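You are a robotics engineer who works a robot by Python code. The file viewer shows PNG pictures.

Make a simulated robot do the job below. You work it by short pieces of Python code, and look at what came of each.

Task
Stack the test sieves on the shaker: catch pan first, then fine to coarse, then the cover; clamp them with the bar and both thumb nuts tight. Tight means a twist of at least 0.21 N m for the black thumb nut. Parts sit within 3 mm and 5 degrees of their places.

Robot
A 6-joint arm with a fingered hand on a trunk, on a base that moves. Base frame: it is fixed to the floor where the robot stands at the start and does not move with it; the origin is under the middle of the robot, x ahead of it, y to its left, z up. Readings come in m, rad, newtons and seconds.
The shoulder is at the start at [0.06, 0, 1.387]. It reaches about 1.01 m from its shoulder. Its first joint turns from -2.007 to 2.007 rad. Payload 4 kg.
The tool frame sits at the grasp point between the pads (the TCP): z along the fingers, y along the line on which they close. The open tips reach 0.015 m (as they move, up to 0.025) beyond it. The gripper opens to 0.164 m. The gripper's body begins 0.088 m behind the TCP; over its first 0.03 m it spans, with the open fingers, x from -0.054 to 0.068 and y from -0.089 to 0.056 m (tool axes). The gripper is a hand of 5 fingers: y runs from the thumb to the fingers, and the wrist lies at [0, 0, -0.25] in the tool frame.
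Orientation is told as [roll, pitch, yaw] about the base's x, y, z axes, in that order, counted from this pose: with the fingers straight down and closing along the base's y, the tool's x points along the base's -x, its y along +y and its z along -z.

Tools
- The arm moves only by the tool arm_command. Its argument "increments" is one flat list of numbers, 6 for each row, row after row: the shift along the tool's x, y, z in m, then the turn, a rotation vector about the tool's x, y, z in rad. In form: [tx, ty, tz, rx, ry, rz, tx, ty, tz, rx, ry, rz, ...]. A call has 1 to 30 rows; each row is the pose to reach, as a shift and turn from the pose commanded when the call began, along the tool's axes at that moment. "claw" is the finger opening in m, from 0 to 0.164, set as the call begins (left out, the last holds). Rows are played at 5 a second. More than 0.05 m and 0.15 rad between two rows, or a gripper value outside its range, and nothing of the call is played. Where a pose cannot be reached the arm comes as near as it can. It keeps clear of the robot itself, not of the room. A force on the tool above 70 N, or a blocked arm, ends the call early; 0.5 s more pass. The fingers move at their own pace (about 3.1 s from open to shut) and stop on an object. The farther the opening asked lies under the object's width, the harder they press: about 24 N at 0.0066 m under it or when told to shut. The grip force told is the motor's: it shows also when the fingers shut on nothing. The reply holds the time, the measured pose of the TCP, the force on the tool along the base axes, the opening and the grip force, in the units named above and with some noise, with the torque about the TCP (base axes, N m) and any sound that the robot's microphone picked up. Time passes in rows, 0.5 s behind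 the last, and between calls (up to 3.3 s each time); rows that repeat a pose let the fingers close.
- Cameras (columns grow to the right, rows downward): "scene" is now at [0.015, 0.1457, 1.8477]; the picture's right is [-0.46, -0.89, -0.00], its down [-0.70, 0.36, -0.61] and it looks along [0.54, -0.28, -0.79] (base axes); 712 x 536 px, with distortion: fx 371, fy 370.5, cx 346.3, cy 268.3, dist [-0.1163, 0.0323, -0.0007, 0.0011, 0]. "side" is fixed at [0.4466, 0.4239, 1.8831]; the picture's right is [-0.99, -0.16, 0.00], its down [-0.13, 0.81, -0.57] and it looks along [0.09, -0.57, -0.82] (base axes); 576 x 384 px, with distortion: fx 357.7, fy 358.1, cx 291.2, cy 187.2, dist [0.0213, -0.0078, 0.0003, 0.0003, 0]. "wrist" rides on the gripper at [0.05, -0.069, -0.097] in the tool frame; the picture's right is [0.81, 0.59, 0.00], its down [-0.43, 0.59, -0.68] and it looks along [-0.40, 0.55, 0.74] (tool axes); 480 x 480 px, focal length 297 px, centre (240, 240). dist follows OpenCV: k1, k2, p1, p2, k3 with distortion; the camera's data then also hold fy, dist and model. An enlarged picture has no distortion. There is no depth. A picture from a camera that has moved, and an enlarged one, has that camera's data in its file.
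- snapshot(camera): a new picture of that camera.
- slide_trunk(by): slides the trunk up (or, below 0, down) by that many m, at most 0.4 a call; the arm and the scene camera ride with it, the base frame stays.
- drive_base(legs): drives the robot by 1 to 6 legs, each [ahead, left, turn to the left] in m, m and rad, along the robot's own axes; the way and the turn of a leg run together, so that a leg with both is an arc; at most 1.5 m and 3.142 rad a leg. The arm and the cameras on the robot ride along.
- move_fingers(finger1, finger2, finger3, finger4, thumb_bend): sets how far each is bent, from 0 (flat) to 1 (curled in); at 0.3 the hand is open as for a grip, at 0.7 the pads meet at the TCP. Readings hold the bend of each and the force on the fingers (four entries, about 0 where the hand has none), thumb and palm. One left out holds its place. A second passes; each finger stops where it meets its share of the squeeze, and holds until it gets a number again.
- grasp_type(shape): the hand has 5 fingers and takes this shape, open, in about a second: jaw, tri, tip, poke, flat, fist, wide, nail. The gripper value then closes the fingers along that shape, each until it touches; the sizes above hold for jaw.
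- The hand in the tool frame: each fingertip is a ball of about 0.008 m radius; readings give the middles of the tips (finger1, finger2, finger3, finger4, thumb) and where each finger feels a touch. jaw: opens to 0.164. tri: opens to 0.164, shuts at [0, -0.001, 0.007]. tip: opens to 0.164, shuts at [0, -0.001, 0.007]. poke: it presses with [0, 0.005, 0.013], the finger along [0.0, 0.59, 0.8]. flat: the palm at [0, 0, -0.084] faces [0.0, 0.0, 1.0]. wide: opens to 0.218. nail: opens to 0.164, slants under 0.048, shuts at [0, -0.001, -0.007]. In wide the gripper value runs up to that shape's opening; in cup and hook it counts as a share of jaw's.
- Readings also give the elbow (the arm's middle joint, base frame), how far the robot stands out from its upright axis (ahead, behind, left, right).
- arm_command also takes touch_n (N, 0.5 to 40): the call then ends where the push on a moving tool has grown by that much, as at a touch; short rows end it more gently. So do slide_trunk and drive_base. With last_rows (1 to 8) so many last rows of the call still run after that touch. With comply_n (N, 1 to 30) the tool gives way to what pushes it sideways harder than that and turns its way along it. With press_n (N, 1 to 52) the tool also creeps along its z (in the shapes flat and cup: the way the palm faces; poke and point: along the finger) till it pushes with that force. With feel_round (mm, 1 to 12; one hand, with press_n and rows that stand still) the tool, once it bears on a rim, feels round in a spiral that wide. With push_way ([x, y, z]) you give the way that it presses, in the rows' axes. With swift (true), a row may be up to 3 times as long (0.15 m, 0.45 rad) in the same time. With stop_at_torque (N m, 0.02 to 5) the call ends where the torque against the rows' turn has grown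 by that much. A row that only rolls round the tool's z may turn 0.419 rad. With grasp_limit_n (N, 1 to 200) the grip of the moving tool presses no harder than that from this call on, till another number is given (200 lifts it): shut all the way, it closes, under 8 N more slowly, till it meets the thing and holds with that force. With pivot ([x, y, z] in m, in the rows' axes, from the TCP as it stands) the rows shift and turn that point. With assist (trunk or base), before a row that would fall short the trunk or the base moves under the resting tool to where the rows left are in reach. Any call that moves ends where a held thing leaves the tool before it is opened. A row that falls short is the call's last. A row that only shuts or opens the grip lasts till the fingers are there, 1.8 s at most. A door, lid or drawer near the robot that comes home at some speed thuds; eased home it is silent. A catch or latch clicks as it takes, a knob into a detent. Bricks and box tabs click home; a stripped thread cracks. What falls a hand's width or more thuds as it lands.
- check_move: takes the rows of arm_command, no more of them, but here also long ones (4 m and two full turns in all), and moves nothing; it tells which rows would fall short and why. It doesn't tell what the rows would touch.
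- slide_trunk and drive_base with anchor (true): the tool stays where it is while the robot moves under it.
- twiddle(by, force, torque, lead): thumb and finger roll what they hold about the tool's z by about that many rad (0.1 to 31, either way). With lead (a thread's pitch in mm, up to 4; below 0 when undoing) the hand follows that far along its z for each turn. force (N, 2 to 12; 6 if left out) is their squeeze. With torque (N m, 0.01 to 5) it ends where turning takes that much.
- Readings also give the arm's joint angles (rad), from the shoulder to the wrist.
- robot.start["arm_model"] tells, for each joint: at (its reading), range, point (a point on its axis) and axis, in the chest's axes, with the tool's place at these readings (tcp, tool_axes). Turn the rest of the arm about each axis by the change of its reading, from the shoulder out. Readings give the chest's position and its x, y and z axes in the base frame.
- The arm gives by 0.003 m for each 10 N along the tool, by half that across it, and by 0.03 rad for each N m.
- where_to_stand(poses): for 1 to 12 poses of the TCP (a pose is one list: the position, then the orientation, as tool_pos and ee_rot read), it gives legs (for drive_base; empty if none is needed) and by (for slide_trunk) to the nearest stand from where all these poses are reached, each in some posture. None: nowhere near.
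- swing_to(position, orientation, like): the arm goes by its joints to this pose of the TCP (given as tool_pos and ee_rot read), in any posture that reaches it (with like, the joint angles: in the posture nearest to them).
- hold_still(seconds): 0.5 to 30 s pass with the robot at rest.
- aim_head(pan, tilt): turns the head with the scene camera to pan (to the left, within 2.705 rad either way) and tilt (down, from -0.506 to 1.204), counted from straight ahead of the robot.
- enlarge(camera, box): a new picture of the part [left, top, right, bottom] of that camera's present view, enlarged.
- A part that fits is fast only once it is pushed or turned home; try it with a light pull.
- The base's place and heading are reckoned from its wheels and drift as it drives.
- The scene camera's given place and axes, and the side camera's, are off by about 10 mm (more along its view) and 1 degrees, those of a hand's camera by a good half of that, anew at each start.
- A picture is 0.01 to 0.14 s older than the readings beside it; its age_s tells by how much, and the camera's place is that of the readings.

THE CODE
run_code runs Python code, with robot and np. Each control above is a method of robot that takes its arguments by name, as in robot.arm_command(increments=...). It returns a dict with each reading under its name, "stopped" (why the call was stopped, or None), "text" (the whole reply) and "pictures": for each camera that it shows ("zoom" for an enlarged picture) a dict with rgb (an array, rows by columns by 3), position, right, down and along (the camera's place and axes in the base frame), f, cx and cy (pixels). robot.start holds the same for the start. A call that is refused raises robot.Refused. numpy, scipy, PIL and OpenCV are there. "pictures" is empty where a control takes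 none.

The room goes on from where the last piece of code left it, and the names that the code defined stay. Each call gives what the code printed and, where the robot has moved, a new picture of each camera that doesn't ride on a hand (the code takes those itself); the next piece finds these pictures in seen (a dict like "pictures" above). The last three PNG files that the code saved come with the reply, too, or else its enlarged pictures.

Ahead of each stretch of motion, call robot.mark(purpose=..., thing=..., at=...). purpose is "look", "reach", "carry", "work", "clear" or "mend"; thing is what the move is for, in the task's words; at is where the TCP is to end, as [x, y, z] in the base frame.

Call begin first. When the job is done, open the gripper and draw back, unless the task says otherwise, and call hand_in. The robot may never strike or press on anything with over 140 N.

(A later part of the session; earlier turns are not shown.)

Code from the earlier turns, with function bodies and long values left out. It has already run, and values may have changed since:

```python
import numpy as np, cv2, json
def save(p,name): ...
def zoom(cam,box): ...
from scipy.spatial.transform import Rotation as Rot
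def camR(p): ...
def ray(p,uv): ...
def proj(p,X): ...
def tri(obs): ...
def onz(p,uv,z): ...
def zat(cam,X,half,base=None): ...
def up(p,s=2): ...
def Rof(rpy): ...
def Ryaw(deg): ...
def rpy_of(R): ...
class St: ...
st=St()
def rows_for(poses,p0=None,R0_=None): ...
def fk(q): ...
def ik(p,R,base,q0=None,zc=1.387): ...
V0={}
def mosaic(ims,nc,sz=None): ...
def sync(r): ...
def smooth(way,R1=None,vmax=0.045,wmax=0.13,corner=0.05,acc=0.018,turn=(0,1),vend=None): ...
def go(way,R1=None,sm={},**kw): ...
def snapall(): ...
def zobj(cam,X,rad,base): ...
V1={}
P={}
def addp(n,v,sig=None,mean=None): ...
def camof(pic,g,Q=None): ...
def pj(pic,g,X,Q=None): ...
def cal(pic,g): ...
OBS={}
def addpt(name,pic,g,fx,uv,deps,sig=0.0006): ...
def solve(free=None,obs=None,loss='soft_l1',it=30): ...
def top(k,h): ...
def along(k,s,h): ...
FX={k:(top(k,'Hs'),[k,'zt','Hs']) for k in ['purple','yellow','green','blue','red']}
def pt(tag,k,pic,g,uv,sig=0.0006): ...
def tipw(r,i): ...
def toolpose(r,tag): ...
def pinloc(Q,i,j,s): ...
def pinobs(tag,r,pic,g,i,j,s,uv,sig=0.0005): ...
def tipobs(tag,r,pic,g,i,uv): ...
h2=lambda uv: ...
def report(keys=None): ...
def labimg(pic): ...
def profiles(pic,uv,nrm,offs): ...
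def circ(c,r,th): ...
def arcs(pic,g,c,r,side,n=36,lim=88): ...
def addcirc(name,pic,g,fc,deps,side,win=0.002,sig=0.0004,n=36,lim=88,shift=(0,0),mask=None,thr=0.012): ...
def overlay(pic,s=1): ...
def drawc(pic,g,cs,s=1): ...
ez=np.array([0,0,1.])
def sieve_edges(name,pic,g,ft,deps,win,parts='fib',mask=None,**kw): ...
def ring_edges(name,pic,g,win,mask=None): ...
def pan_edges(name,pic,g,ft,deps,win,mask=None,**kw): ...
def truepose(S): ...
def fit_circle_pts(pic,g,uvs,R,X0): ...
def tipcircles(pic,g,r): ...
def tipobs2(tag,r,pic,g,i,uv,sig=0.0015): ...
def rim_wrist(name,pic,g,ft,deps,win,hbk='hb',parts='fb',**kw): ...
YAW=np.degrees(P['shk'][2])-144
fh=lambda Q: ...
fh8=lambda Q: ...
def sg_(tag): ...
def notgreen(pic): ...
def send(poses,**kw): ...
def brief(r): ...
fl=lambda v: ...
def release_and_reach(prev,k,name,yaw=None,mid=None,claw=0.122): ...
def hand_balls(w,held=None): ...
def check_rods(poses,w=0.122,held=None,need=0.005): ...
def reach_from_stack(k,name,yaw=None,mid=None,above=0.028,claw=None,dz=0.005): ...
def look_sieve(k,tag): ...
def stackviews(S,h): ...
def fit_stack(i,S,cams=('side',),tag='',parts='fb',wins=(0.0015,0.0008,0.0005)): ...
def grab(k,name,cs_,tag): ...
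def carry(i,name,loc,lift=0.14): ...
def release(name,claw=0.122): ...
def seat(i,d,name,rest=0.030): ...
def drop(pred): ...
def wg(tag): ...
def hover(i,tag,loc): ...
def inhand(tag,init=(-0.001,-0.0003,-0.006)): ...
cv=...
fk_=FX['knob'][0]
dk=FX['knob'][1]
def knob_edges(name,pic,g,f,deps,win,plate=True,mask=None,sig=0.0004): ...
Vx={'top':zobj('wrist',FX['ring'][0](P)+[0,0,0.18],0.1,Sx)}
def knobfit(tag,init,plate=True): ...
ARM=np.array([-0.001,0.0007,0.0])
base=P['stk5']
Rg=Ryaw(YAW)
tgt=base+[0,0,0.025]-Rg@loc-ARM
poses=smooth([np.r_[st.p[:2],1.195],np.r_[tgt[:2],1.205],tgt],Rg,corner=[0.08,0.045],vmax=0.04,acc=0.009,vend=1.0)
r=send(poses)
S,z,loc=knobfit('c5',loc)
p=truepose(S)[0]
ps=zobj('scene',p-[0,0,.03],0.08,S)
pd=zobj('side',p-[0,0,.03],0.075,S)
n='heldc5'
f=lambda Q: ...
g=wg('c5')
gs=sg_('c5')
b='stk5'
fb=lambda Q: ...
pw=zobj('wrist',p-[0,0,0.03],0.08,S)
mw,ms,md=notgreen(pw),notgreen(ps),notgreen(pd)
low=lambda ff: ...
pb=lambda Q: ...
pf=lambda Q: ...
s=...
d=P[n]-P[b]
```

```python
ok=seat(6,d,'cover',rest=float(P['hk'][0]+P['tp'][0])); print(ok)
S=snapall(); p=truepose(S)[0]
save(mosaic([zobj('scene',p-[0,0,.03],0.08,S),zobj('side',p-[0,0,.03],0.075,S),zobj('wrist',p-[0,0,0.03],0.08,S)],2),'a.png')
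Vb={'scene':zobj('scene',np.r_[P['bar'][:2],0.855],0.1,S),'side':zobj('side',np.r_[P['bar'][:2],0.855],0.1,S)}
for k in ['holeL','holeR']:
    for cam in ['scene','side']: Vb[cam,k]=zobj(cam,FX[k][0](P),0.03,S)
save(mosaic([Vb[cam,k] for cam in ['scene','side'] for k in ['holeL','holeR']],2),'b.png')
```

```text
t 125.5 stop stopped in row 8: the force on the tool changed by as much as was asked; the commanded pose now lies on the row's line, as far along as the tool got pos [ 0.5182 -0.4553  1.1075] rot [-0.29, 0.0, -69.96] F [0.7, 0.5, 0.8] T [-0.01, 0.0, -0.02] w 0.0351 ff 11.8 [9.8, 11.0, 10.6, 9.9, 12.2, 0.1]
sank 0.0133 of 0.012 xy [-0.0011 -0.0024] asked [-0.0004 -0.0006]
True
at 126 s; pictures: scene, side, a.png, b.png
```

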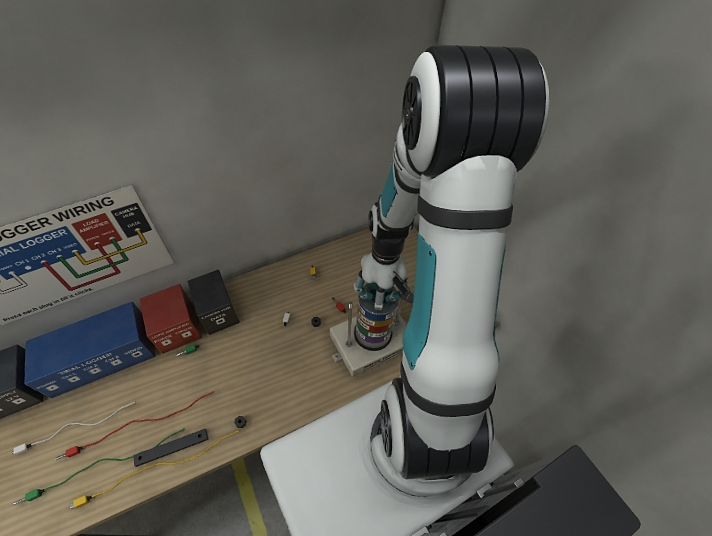

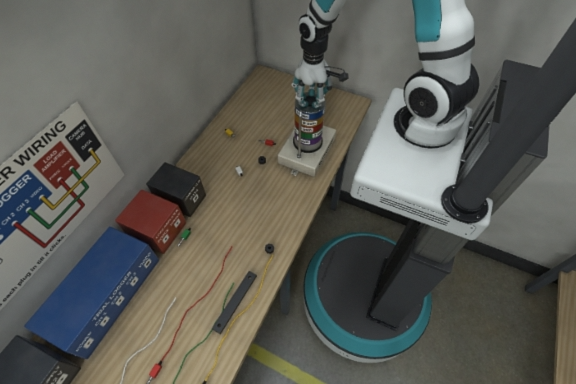

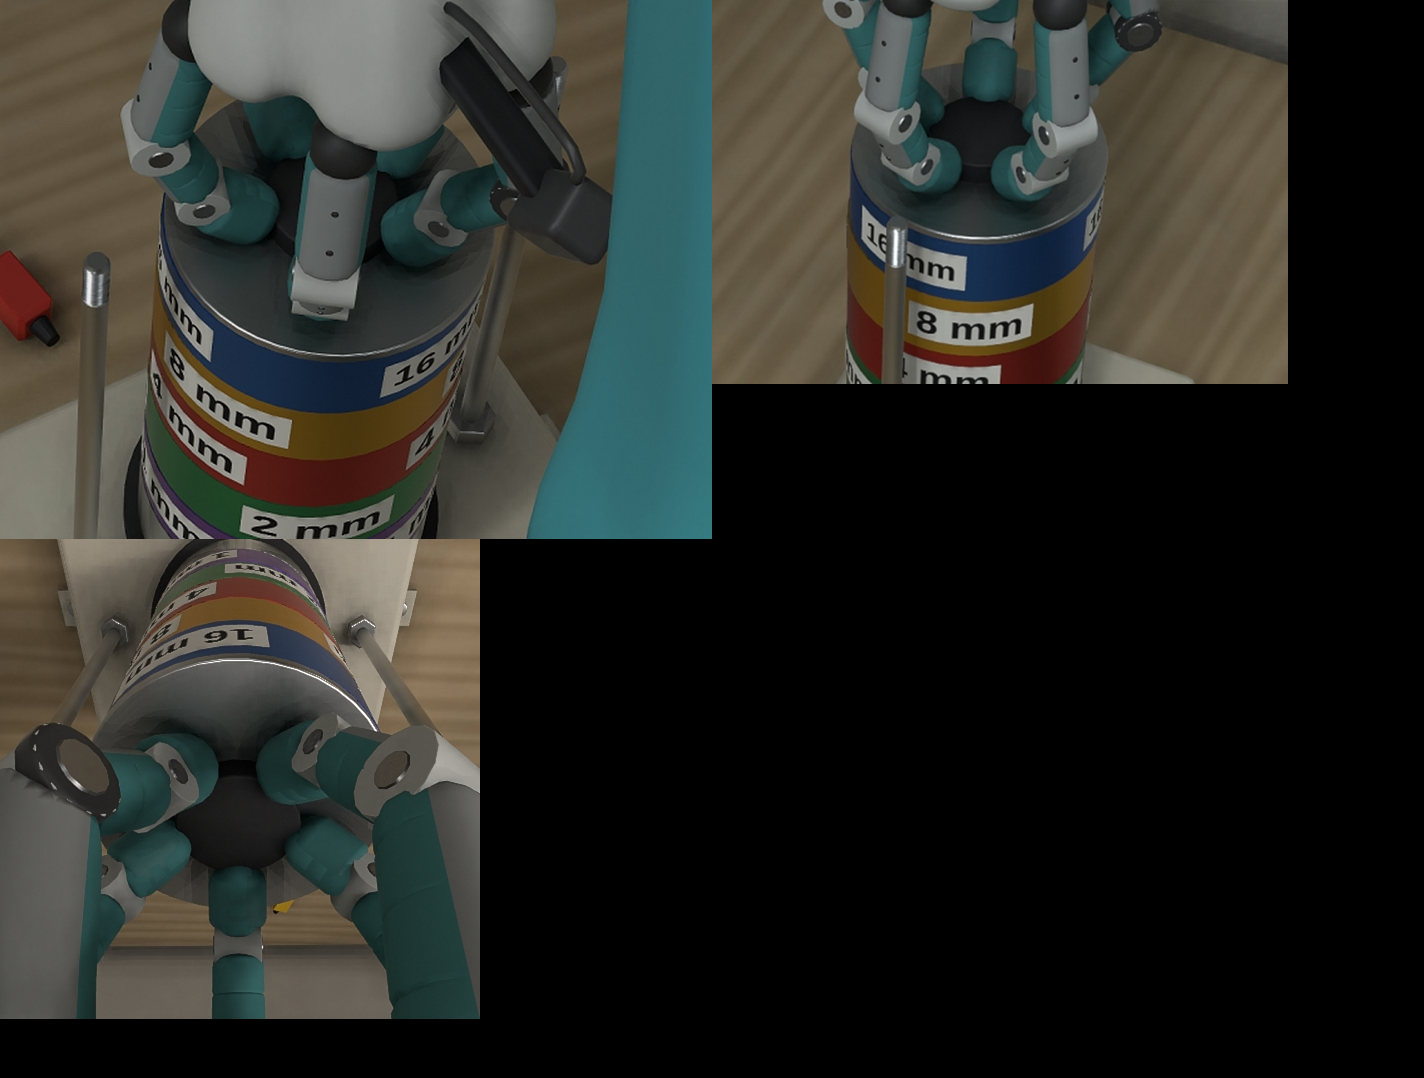

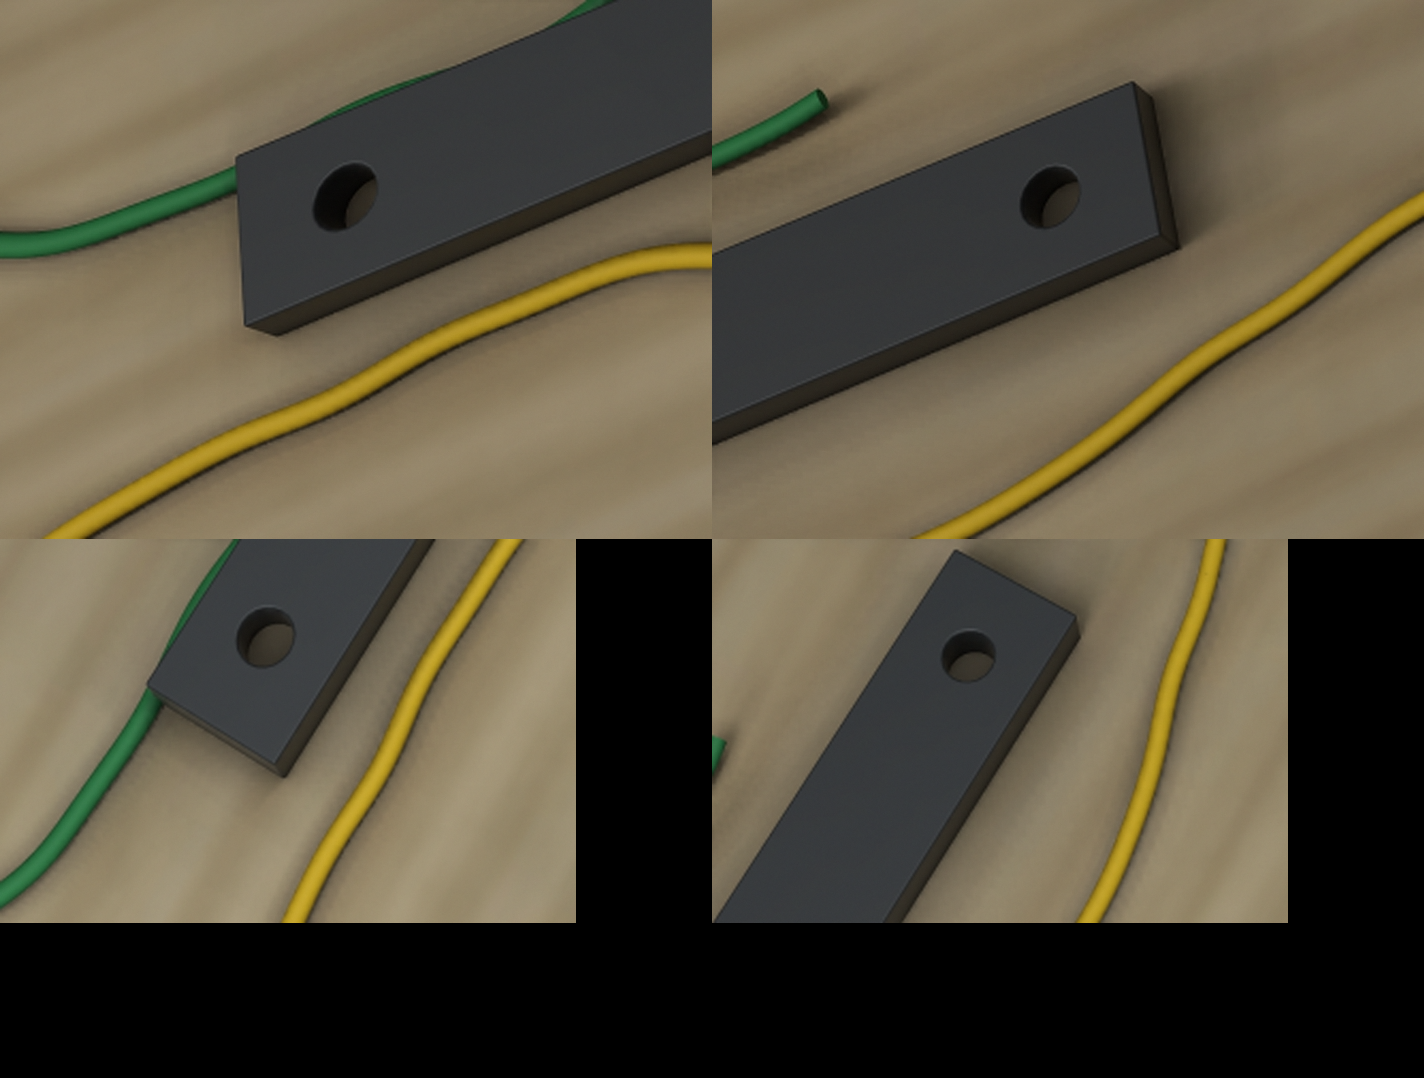

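```python
addp('bdim',[0.094,0.013,0.010]); addp('rh',0.005); addp('rrod',0.004); addp('bz',0.8596)
def barT(Q):
    a=Q['bar'][2]; return np.r_[Q['bar'][:2],Q['zt']+Q['Hb']],Rot.from_euler('z',a).as_matrix()
def barpt(T,sx,sy,bot): 
    def f(Q):
        o,R=T(Q); return o+R@np.array([sx*Q['bdim'][0],sy*Q['bdim'][1],-bot*Q['bdim'][2]])
    return f
gsb=sg_('bar'); db=['bar','zt','Hb','bdim']
for pic,g,lst in [(Vb['scene','holeL'],gsb,[(1,-1,0,(236,157)),(1,1,0,(245,326)),(1,1,1,(277,336))]),(Vb['scene','holeR'],gsb,[(-1,-1,0,(421,82)),(-1,1,0,(449,234)),(-1,1,1,(468,247)),(-1,-1,1,(441,98))]),
   (Vb['side','holeL'],'c_side',[(1,-1,0,(147,144)),(1,1,0,(275,225)),(1,1,1,(284,239))]),(Vb['side','holeR'],'c_side',[(-1,-1,0,(244,10)),(-1,1,0,(364,77)),(-1,1,1,(368,98))])]:
    for sx,sy,bt,uv in lst: addpt(('barc',str(g),sx,sy,bt),pic,g,barpt(barT,sx,sy,bt),uv,db,0.0003)
OBS['barflat']=(['Hb','bdim'],lambda Q:(Q['Hb']-Q['bdim'][2])/0.0001)
sg=solve(free=['bar','Hb','bdim','zt' ][:3]+[gsb[0]])
for win in [0.001,0.0005]:
    for cam,g in [('scene',gsb),('side','c_side')]:
        for k in ['holeL','holeR']: addcirc(('bh',cam,k),Vb[cam,k],g,(lambda Q,k=k:(FX[k][0](Q),Q['rh'][0])),FX[k][1]+['rh'],'all',win,n=16,sig=0.0003)
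    sg=solve(free=['bar','Hb','bdim','rh',gsb[0]],loss='cauchy')
# rod silhouettes
def addrod(name,pic,g,k,z0,z1,win,n=8,sig=0.0003,mask=None):
    fx,deps=FX[k]; o,R=camof(pic,g); c=fx(P); v=c[:2]-o[:2]; D=np.linalg.norm(v); v/=D; t=np.array([-v[1],v[0]])
    zs=np.r_[np.linspace(z0,z1,n),np.linspace(z0,z1,n)]; sd=np.r_[np.ones(n),-np.ones(n)]
    def pts(Q,zs,sd):
        c=fx(Q); r=Q['rrod'][0]; return np.c_[c[:2]+sd[:,None]*r*t,zs]
    uv=pj(pic,g,pts(P,zs,sd)); tt=pj(pic,g,pts(P,zs+1e-3,sd))-uv; nrm=np.c_[tt[:,1],-tt[:,0]]; nrm/=np.linalg.norm(nrm,axis=1)[:,None]
    sc_=pic['f']/abs((c-o)@R[:,2]); w=max(win*sc_,2); offs=np.arange(-w,w+.01,0.5); G=profiles(pic,uv,nrm,offs); j=G[:,1:-1].argmax(1)+1; ii=np.arange(len(j))
    a,b,cc=G[ii,j-1],G[ii,j],G[ii,j+1]; q=uv+nrm*(offs[j]+0.5*np.clip(0.5*(a-cc)/(a-2*b+cc-1e-12),-1,1))[:,None]; H,W=pic['rgb'].shape[:2]
    ok=(b>0.012)&(b>=a)&(b>=cc)&(q[:,0]>3)&(q[:,0]<W-4)&(q[:,1]>3)&(q[:,1]<H-4)
    if mask is not None: ok&=mask(q)
    if ok.sum()<3: OBS.pop(name,None); return
    q,nrm,zs,sd=q[ok],nrm[ok],zs[ok],sd[ok]; s=max(sig*sc_,0.5)
    OBS[name]=(deps+['rrod']+list(g if isinstance(g,tuple) else (g,)),lambda Q:((pj(pic,g,pts(Q,zs,sd),Q)-q)*nrm).sum(1)/s); RODQ[name]=(pic,q)
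RODQ={}
gx=wg('x'); f5=lambda Q:Q['stk5']
rv=[(V0['scene','rodL'],'c_scene0','rodL_top','s0'),(V0['scene','rodR'],'c_scene0','rodR_top','s0'),(V0['side','rodL'],'c_side','rodL_top','d0'),(V0['side','rodR'],'c_side','rodR_top','d0'),(V1['scene','rodL'],'c_scene','rodL_top','s1'),(V1['scene','rodR'],'c_scene','rodR_top','s1'),(V1['wrist','rodL'],'c_wrist','rodL_top','w1'),(V1['wrist','rodR'],'c_wrist','rodR_top','w1')]
for win in [0.002,0.001]:
    addcirc((('wx','stk5'),'f'),Vx['top'],gx,lambda Q:(f5(Q),Q['Ro'][0]),['stk5','Ro'],'far',win,n=40,sig=0.0003); solve(free=[gx[0]],loss='cauchy')
pt('wx','rodR_top',Vx['top'],gx,(31,265),0.0004); pt('wx','rodL_top',Vx['top'],gx,(435,262),0.0004)
for win in [0.001,0.0006]:
    for pic,g,k,t in rv: addrod(('rod',t,k),pic,g,k,1.07,1.118,win)
    sg=solve(loss='cauchy',it=4)
report(['c_wrist','c_scene','c_side','shk','dr','zt','zrod','zring','rrod','bar','bdim','Hb','rh','Hn','nut1','nut2','ew_x','stk5'])
print(FX['rodL_top'][0](P),FX['rodR_top'][0](P),OBS['wx','rodR_top'][1](P),OBS['wx','rodL_top'][1](P))
ims=[]
for pic,g,k,t in rv[:6]+rv[6:]:
    im=drawc(pic,g,[(FX[k][0](P),0.003)])
    if ('rod',t,k) in OBS:
        for u in RODQ['rod',t,k][1]: cv2.circle(im,tuple(np.round(u).astype(int)),2,(255,0,0),1)
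    u=pj(pic,g,FX[k][0](P))[0].astype(int); im=np.pad(im,((150,150),(150,150),(0,0))); ims.append(im[u[1]:u[1]+300,u[0]:u[0]+300])
save(mosaic(ims,4),'a.png'); robot.snapshot(camera='side');
```

```text
c_wrist [-0.0017 -0.0006 -0.0073  0.0037  0.0102  0.0093] [0.0002 0.0003 0.0003 0.0004 0.0005 0.0005]
c_scene [-0.0072  0.0027 -0.0153 -0.0049  0.016  -0.0005] [0.0004 0.0004 0.0005 0.0004 0.0005 0.0005]
c_side [ 0.0048 -0.0021 -0.0176 -0.0104  0.0026 -0.0019] [0.0006 0.0005 0.0006 0.0004 0.0005 0.0005]
shk [ 0.5202 -0.4546  1.2944] [0.0002 0.0003 0.001 ]
dr [0.0781] [0.0001]
zt [0.8481] [0.0007]
zrod [0.2736] [0.0008]
zring [0.0601] [0.0006]
rrod [0.004] [0.]
bar [0.6479 0.1465 1.2285] [0.0004 0.0004 0.0008]
bdim [0.0949 0.0137 0.0115] [0.0001 0.0001 0.0004]
Hb [0.0115] [0.0004]
rh [0.0052] [0.]
Hn [0.0199] [0.0008]
nut1 [ 0.5811 -0.0279] [0.0004 0.0003]
nut2 [ 0.6777 -0.3706] [0.0004 0.0005]
ew_x [-0.0006  0.0009 -0.0005 -0.0003 -0.0002 -0.0001] [0.0003 0.0003 0.0007 0.001  0.001  0.001 ]
stk5 [ 0.52   -0.4554  1.0888] [0.0002 0.0003 0.0003]
[ 0.54150227 -0.37944054  1.12168215] [ 0.49887497 -0.52973714  1.12168215] [ 4.70349726 -1.13726749] [10.89320142 -0.58182801]
at 126 s; pictures: a.png
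```

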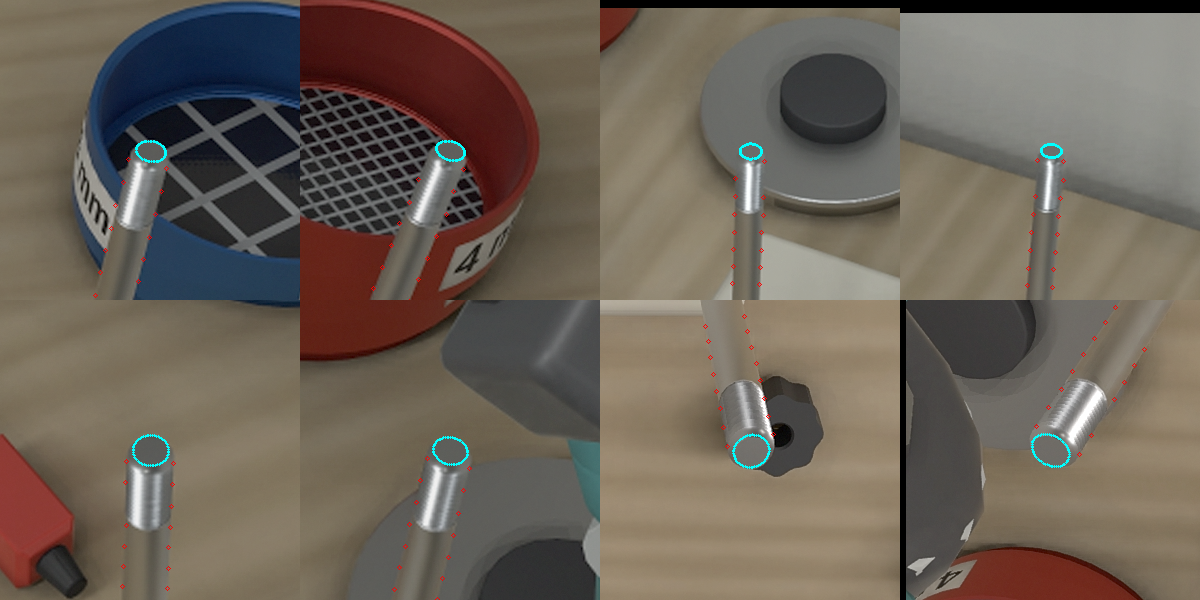

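```python
drop(lambda s:"'wx'" in s)
robot.mark(purpose='clear',thing='cover',at=fl(np.r_[st.p[:2],1.17]))
send([(st.p,st.R)],claw=0.058)
bc=np.r_[P['bar'][:2],P['zt']+P['Hb']]
poses=smooth([st.p+[0,0,0.035],st.p+[0.012,0.03,0.07]],corner=0.02,acc=0.015); check_rods(poses,0.058); send(poses)
robot.mark(purpose='reach',thing='bar',at=fl(bc+[0,0,0.003]))
r=robot.grasp_type(shape='tri'); st.last=r; print(r['fingertips'],r['gripper_width'])
YB=np.degrees(P['bar'][2])-180
poses=smooth([(0.59,-0.18,1.19),(bc[0],bc[1],1.02),(bc[0],bc[1],bc[2]+0.04)],Ryaw(YB),corner=[0.15,0.08],turn=(0.15,0.85)); check_rods(poses,0.164)
r=send(poses,claw=0.056); print(r['fingertips'])
S=snapall()
save(up(S['wrist'],2),'a.png'); save(mosaic([zobj('scene',bc+[0,0,0.02],0.12,S),zobj('side',bc+[0,0,0.02],0.12,S),zobj('side',[0.52,-0.455,1.05],0.1,S)],2),'b.png')
```

```text
t 126.9 stop None pos [ 0.5182 -0.4552  1.1077] rot [-0.17, 0.0, -69.96] F [-0.1, 0.4, 0.2] T [0.0, -0.03, 0.02] w 0.0586 ff 0.1 [0.0, 0.3, 0.3, 0.0, 0.1, 0.0]
   | mean force: [-0.13, -0.1, 0.65]
rows 4 rod clearance [0.0167 1.    ]
t 128.3 stop None pos [ 0.53   -0.4251  1.1773] rot [-0.17, -0.06, -69.79] F [-0.7, -0.8, 0.1] T [0.01, -0.03, 0.02] w 0.0588 ff 0.1 [0.2, 0.0, 0.0, 0.1, 0.0, 0.0]
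[[0.1109, -0.0358, -0.0091], [0.0519, 0.0718, 0.0063], [-0.0516, 0.0713, 0.0077], [-0.1114, -0.0356, -0.0089], [0.0, -0.0888, 0.0063]] 0.1589
rows 18 rod clearance [0.0449 4.    ]
t 133.9 stop None pos [0.6499 0.1463 0.9011] rot [0.17, -0.23, -109.84] F [-0.3, 0.3, 0.1] T [0.0, -0.01, -0.04] w 0.0555 ff 0.0 [0.0, 0.0, 0.0, 0.0, 0.0, 0.0]
[[0.1116, -0.0362, -0.0099], [0.0216, 0.0286, 0.0073], [-0.0204, 0.0289, 0.0073], [-0.1114, -0.0356, -0.0089], [-0.0002, -0.0352, 0.0073]]
at 134 s; pictures: scene, side, a.png, b.png
```

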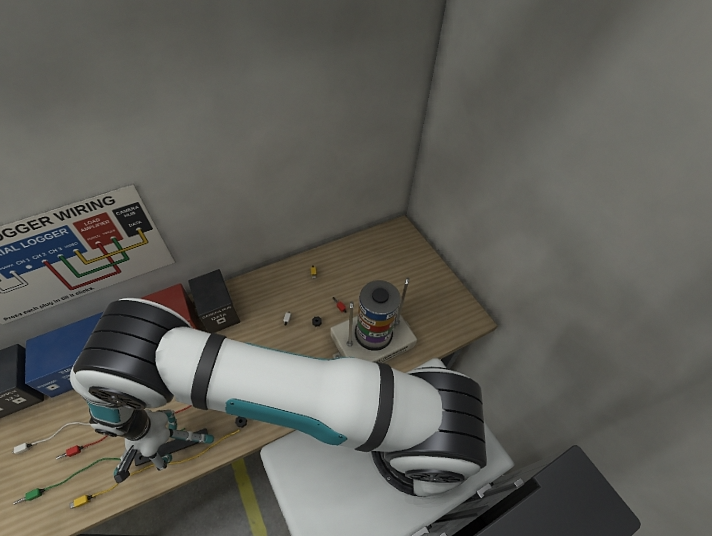

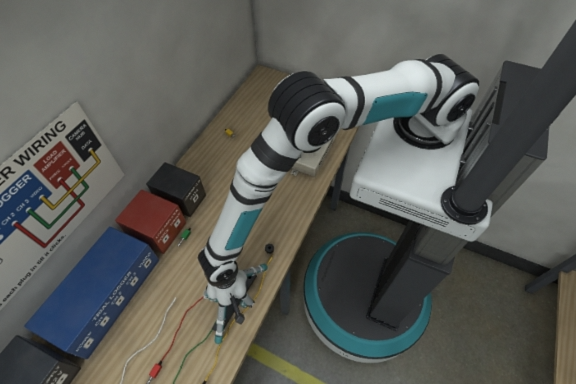

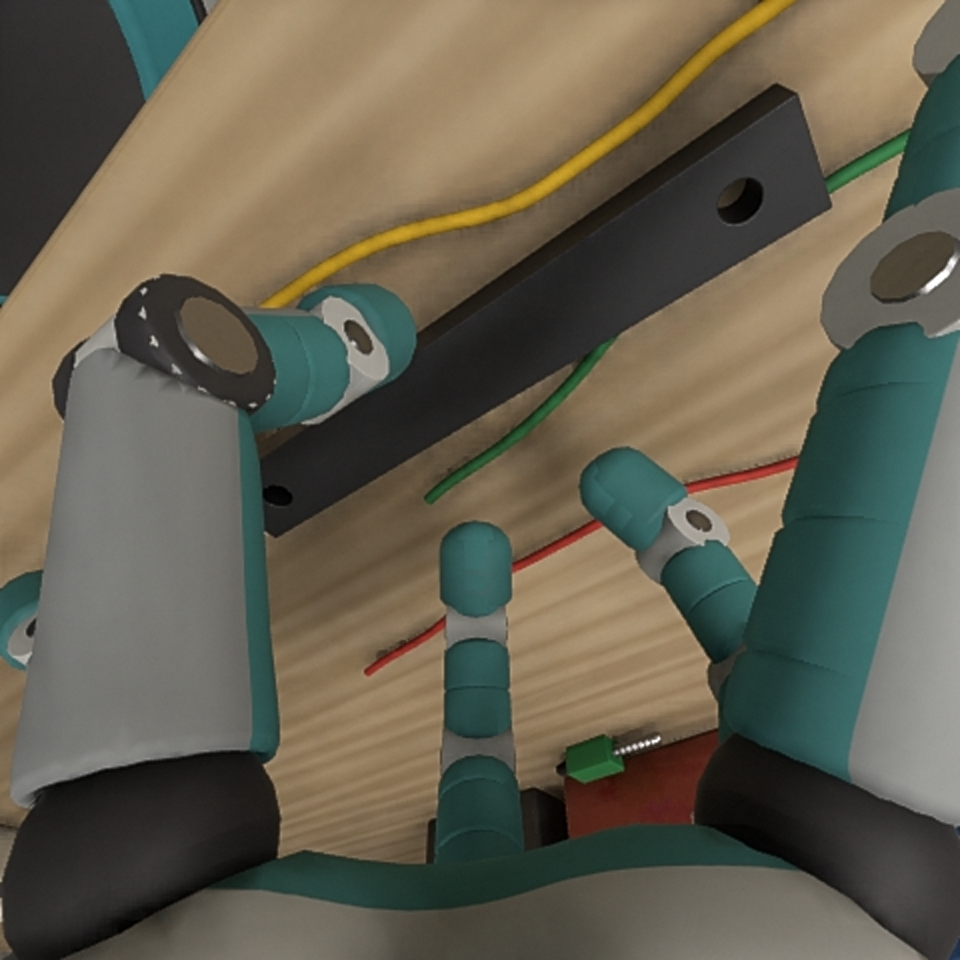

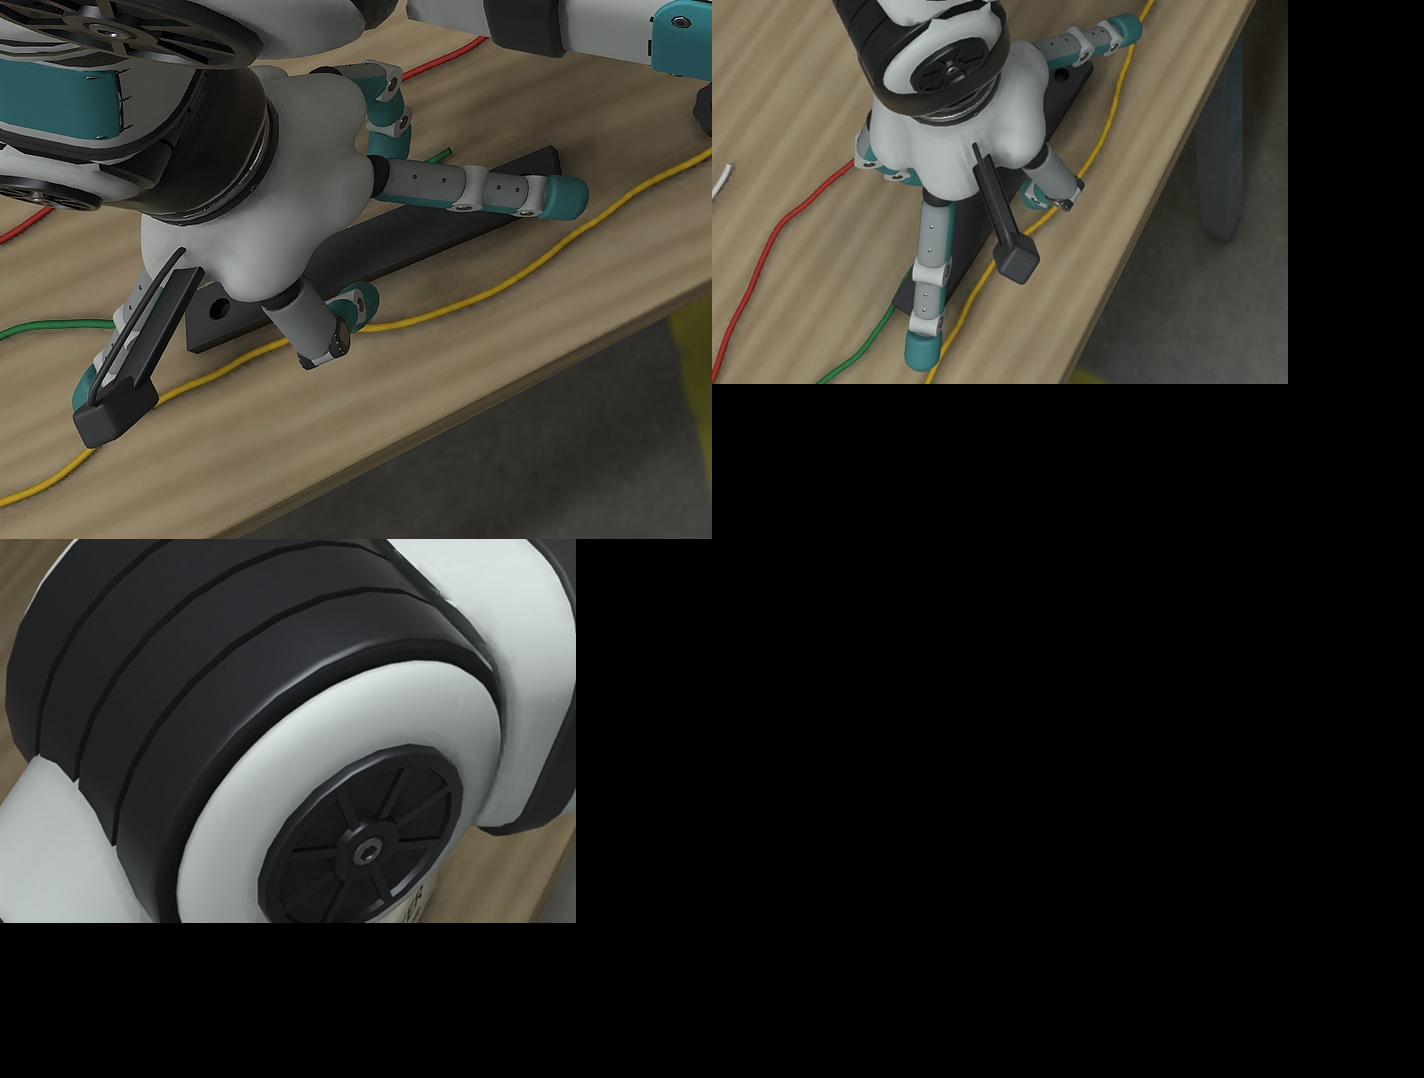

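```python
g=wg('a1'); w=S['wrist']
for sx,sy,bt,uv in [(1,1,0,(797,94)),(1,-1,0,(832,207)),(1,1,1,(777,84)),(-1,-1,0,(275,537))]: addpt(('a1',sx,sy,bt),w,g,barpt(barT,sx,sy,bt),h2(uv),db,0.0003)
pt('a1','holeL',w,g,h2((740,200)),0.0003);pt('a1','holeR',w,g,h2((277,495)),0.0003)
sg=solve(free=[g[0],'bdim','Hb']); report([g[0],'bdim','Hb']); print({k:v[1](P).round(1) for k,v in OBS.items() if k[0]=='a1'})
def toolfrom(S,g):
    """tool pose after the picture's own correction"""
    w=cal(S['wrist'],g[0]); return truepose({'wrist':w})
pt_,Rt_=toolfrom(S,g); bc=np.r_[P['bar'][:2],P['zt']+P['Hb']]; print('tool',pt_,'err',pt_-st.p,np.degrees(rpy_of(Rt_)),'bar in tool',Rt_.T@(bc-pt_))
want=bc+st.R@np.array([0,0.002,0]); xy=np.r_[(want-pt_)[:2],0]; D=pt_[2]-P['zt'][0]-0.0152; p0=st.p.copy(); print(xy,D)
r=send([(p0+xy*f+[0,0,-z],st.R) for f,z in [(0.5,0.01),(1,0.022)]]+[(p0+xy+[0,0,-z],st.R) for z in (D-0.007,D-0.003,D-0.001,D+0.0005,D+0.002,D+0.0035)],touch_n=3)
print(p0[2]-st.p[2],r.get('touch'))
S=snapall(); save(up(S['wrist'],2),'a.png')
```

```text
ew_a1 [ 0.0018 -0.001   0.0006  0.0001  0.0006 -0.0005] [0.0003 0.0003 0.0004 0.001  0.001  0.0009]
bdim [0.0949 0.0137 0.0115] [0.0001 0.0001 0.0001]
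Hb [0.0115] [0.0001]
{('a1', 1, 1, 0): array([ 0.1, -0.4]), ('a1', 1, -1, 0): array([ 0. , -0.5]), ('a1', 1, 1, 1): array([-0.7, -0.7]), ('a1', -1, -1, 0): array([1.1, 0.5]), ('a1', 'holeL'): array([-0.,  1.]), ('a1', 'holeR'): array([1.2, 0.1])}
tool [0.65078895 0.14865786 0.90040673] err [0.00284818 0.00214968 0.00089413] [   0.18894347   -0.22834534 -109.67198209] bar in tool [-0.00281965 -0.00209292  0.04089339]
[-0.00096419 -0.00282093  0.        ] 0.03714421002195078
t 136.2 stop stopped in row 6: the force on the tool changed by as much as was asked; the commanded pose now lies on the row's line, as far along as the tool got pos [0.6479 0.1443 0.8663] rot [0.17, -0.23, -109.84] F [-0.7, 0.0, 0.7] T [0.01, 0.01, 0.03] w 0.0558 ff 0.0 [0.1, 0.2, 0.0, 0.0, 0.6, 0.0]
0.03251259646815052 [None, None, None, None, [0.0023, -0.0383, 0.0165]]
at 136 s; pictures: scene, side, a.png
```

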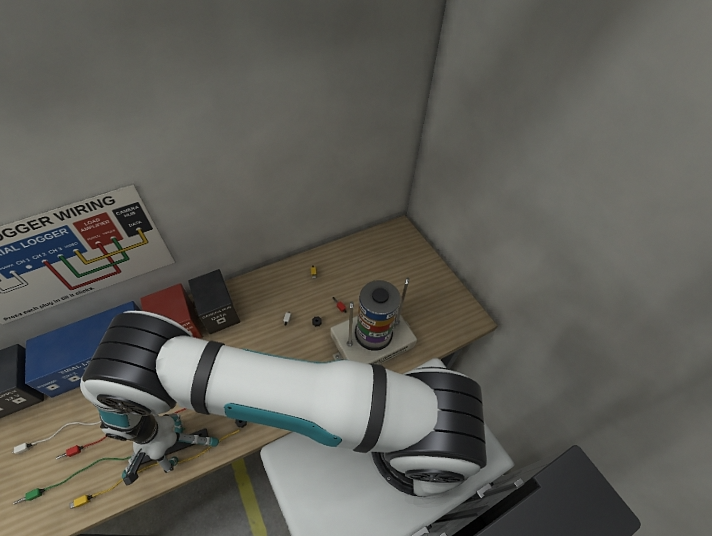

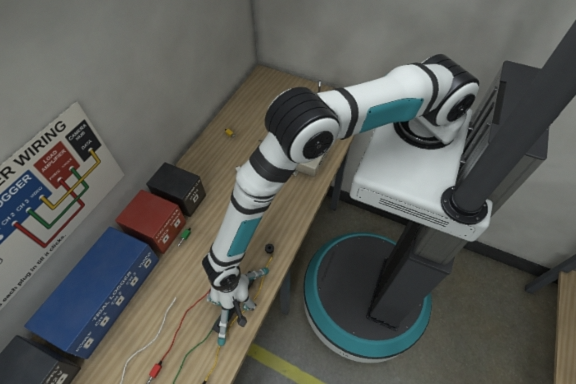

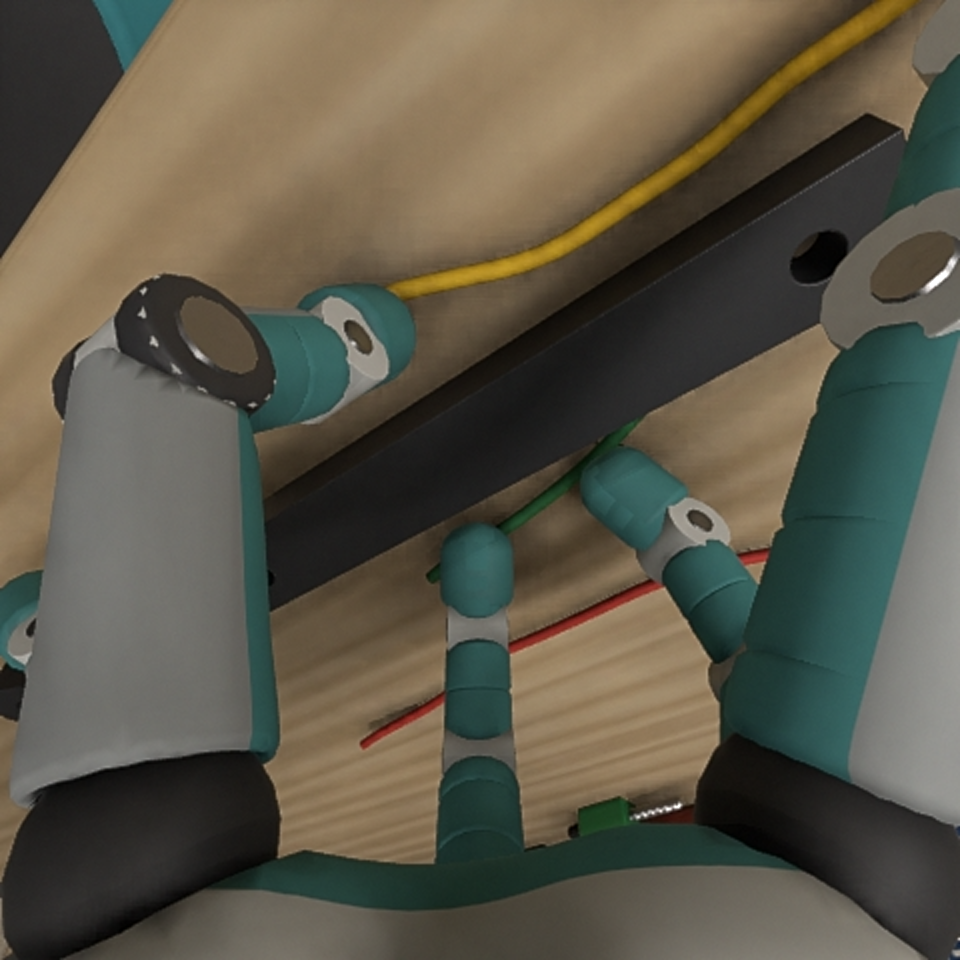

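```python
p0=st.p+[0,0,-0.0016]
r=send([(p0,st.R)]*3,claw=0.015,grasp_limit_n=15); print(r.get('touch'),r['fingertips'])
S=snapall(); save(up(S['wrist'],2),'a.png')
```

```text
t 137.3 stop None pos [0.6472 0.1442 0.865 ] rot [0.06, -0.23, -109.84] F [-1.5, -0.2, 3.3] T [0.03, 0.04, -0.01] w 0.0303 ff 14.6 [0.0, 4.2, 4.8, 0.0, 13.3, 0.0]
   | mean force: [-0.24, 0.06, 5.86]
[None, [0.0099, 0.0117, 0.0053], [-0.0116, 0.0118, 0.0059], None, [0.0001, -0.0177, 0.008]] [[0.1076, -0.0351, -0.0059], [0.0104, 0.0186, 0.0055], [-0.0119, 0.0182, 0.0063], [-0.11, -0.036, -0.0082], [-0.0003, -0.0221, 0.0065]]
at 137 s; pictures: scene, side, a.png
```

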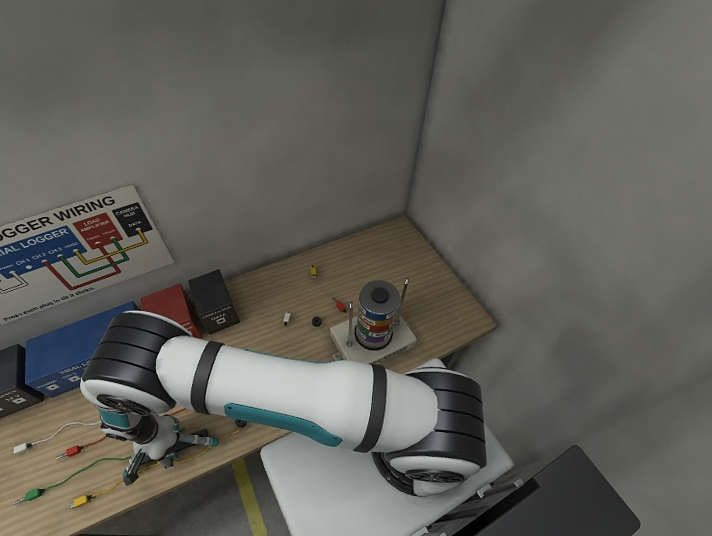

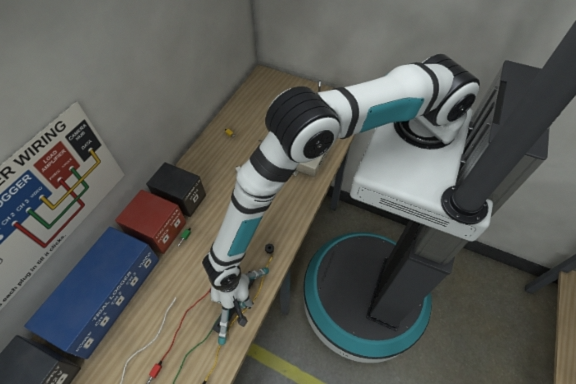

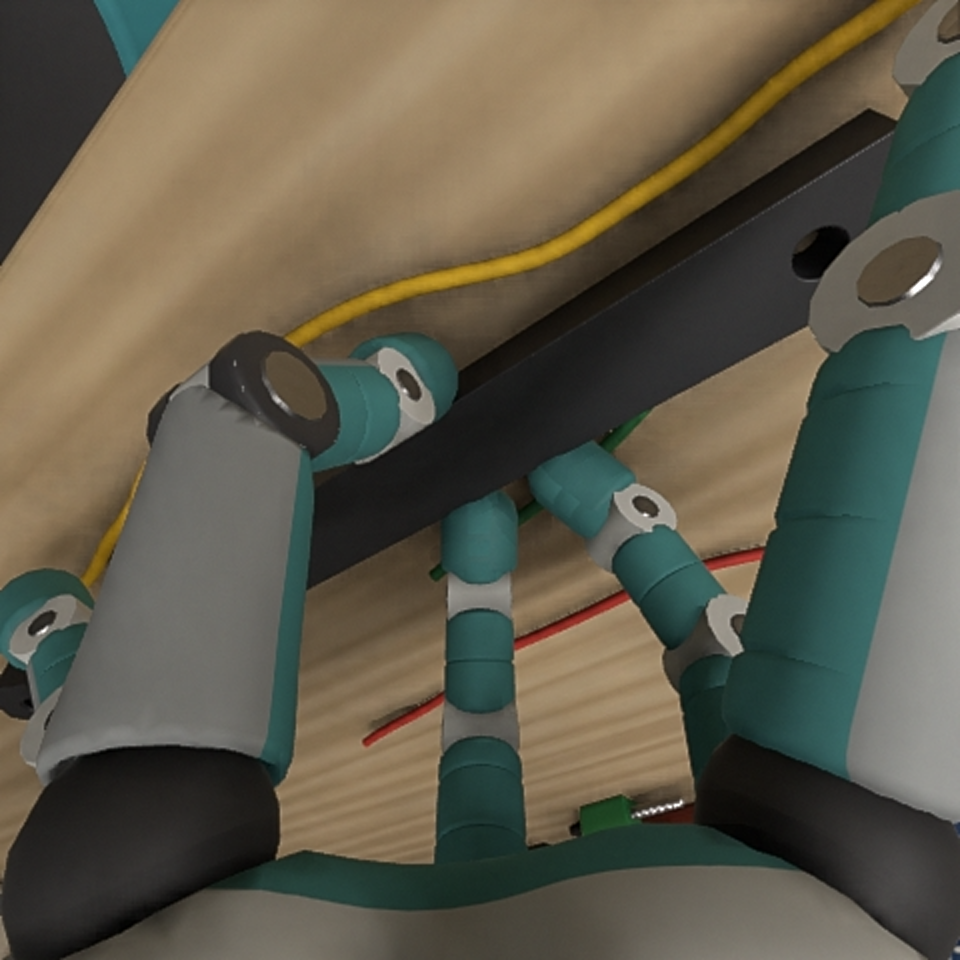

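```python
robot.mark(purpose='carry',thing='bar',at=[0.5202,-0.4546,1.119])
r=send([(st.p+[0,0,z],st.R) for z in (0.004,0.012,0.024,0.04,0.055)]); print(r.get('touch'),r['fingertips'])
S=snapall(); save(up(S['wrist'],2),'a.png')
save(mosaic([zobj('scene',st.p,0.12,S),zobj('side',st.p,0.12,S)],2),'b.png')
```

```text
t 138.9 stop None pos [0.6479 0.1438 0.9176] rot [0.17, -0.23, -109.84] F [0.6, -0.2, -1.6] T [-0.02, 0.01, 0.02] w 0.0292 ff 14.9 [0.0, 7.2, 7.9, 0.0, 15.0, 0.1]
[None, [0.0115, 0.0106, 0.005], [-0.0117, 0.0106, 0.0061], None, [0.0006, -0.0173, 0.0061]] [[0.0947, -0.0311, 0.0034], [0.0114, 0.0166, 0.0048], [-0.0113, 0.0166, 0.0063], [-0.0978, -0.0317, 0.002], [-0.0003, -0.0221, 0.0065]]
at 139 s; pictures: scene, side, a.png, b.png
```

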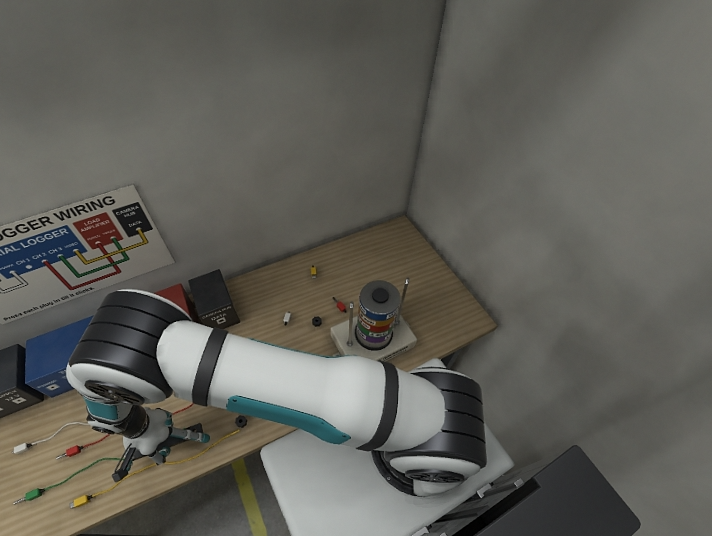

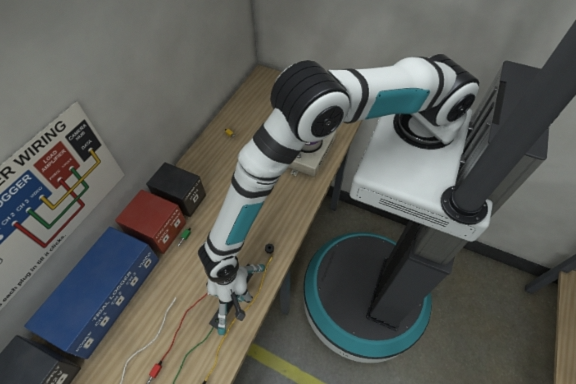

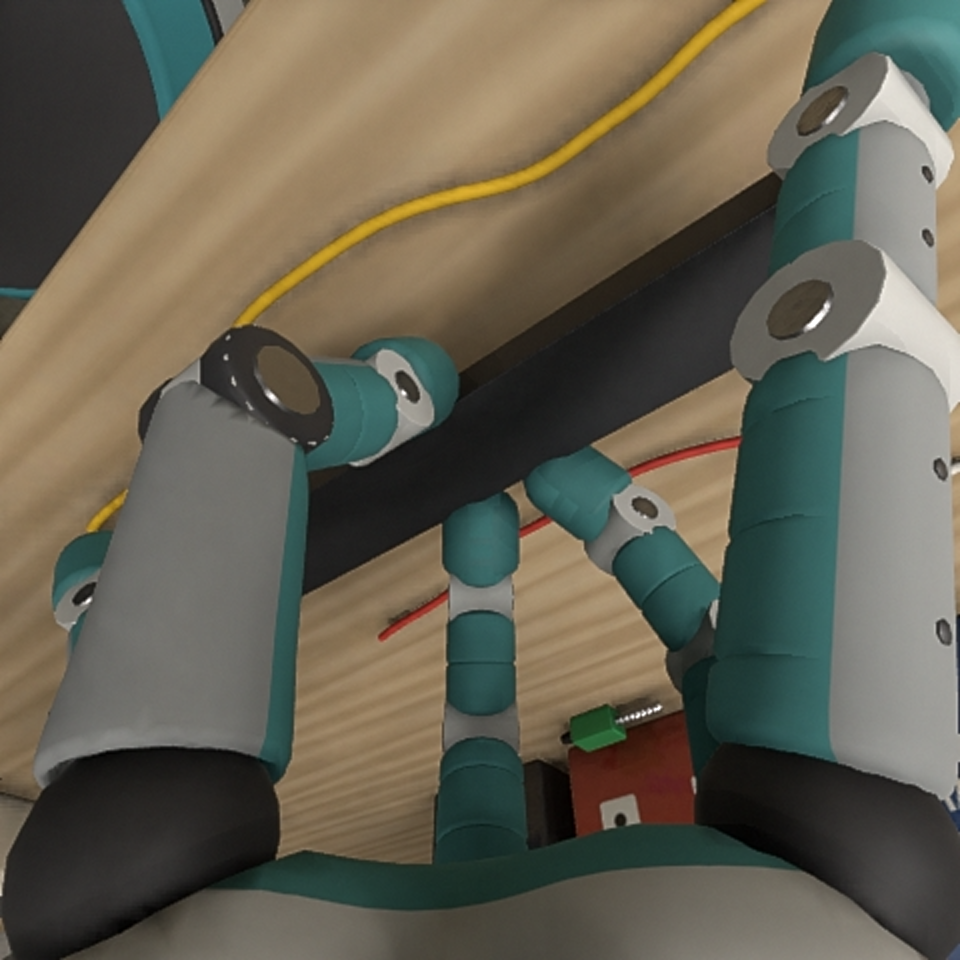

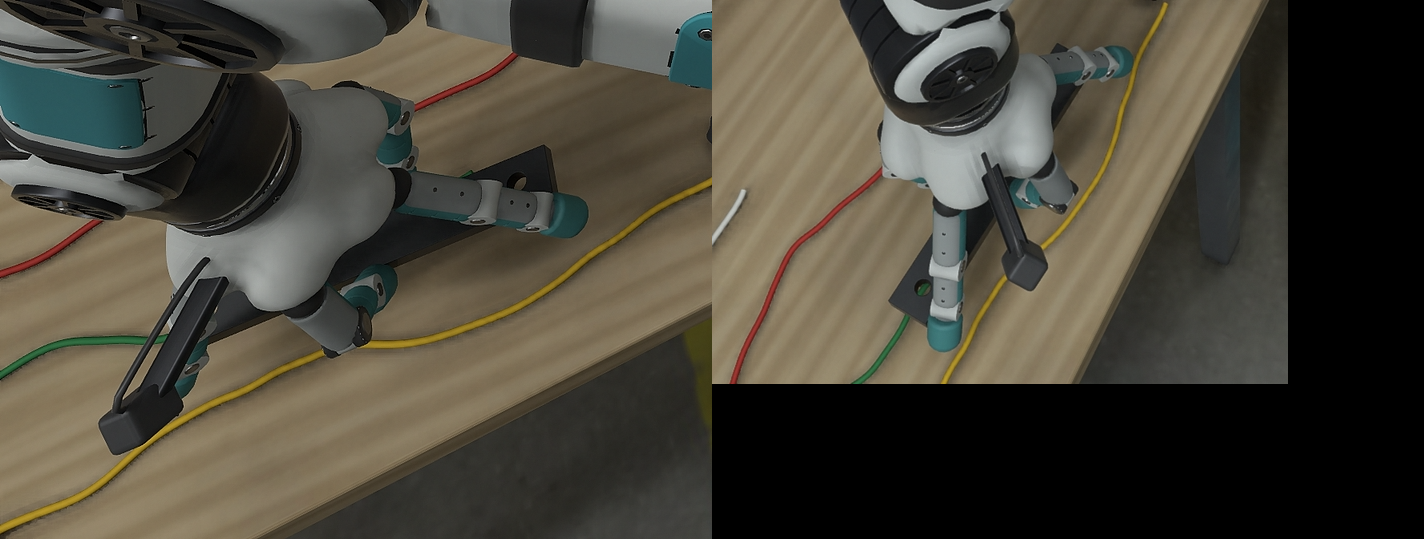

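```python
YS=np.degrees(P['shk'][2])-180; Rg=Ryaw(YS); locb=np.array([0,-0.0032,0.0045])
cen=np.r_[P['shk'][:2],FX['rodL_top'][0](P)[2]]
tgt=cen+[0,0,0.0115+0.010]-Rg@locb-np.array([-0.001,0.001,0]); print(tgt)
poses=smooth([st.p+[0,-0.01,0.12],(0.59,-0.15,1.185),np.r_[tgt[:2],1.185],tgt],Rg,corner=[0.08,0.1,0.03],vmax=0.036,acc=0.012,vend=0.7)
check_rods(poses,0.164)
r=send(poses); print(r.get('touch'),r['fingertips'])
S=snapall(); Sb=S
Hb_={(cam,k):zobj(cam,FX[k][0](P)+[0,0,0.01],0.035,S) for cam in ['scene','side'] for k in ['rodL_top','rodR_top']}
save(mosaic(list(Hb_.values()),2),'b.png'); save(up(S['wrist'],2),'a.png')
```

```text
[ 0.52426719 -0.45646199  1.14768215]
rows 24 rod clearance [1.69e-02 2.40e+01]
t 144.8 stop None pos [ 0.5239 -0.4565  1.1458] rot [0.29, -0.11, -105.83] F [-0.8, -0.9, -0.6] T [-0.02, 0.0, 0.01] w 0.0293 ff 15.2 [0.1, 8.2, 8.2, 0.0, 16.5, 0.0]
[None, [0.0132, 0.0108, 0.0059], [-0.0124, 0.0109, 0.0062], None, [-0.0006, -0.0167, 0.0061]] [[0.0947, -0.0311, 0.0034], [0.0129, 0.016, 0.0059], [-0.0119, 0.0161, 0.0064], [-0.0897, -0.0291, 0.0059], [-0.0003, -0.0221, 0.0065]]
at 145 s; pictures: scene, side, b.png, a.png
```

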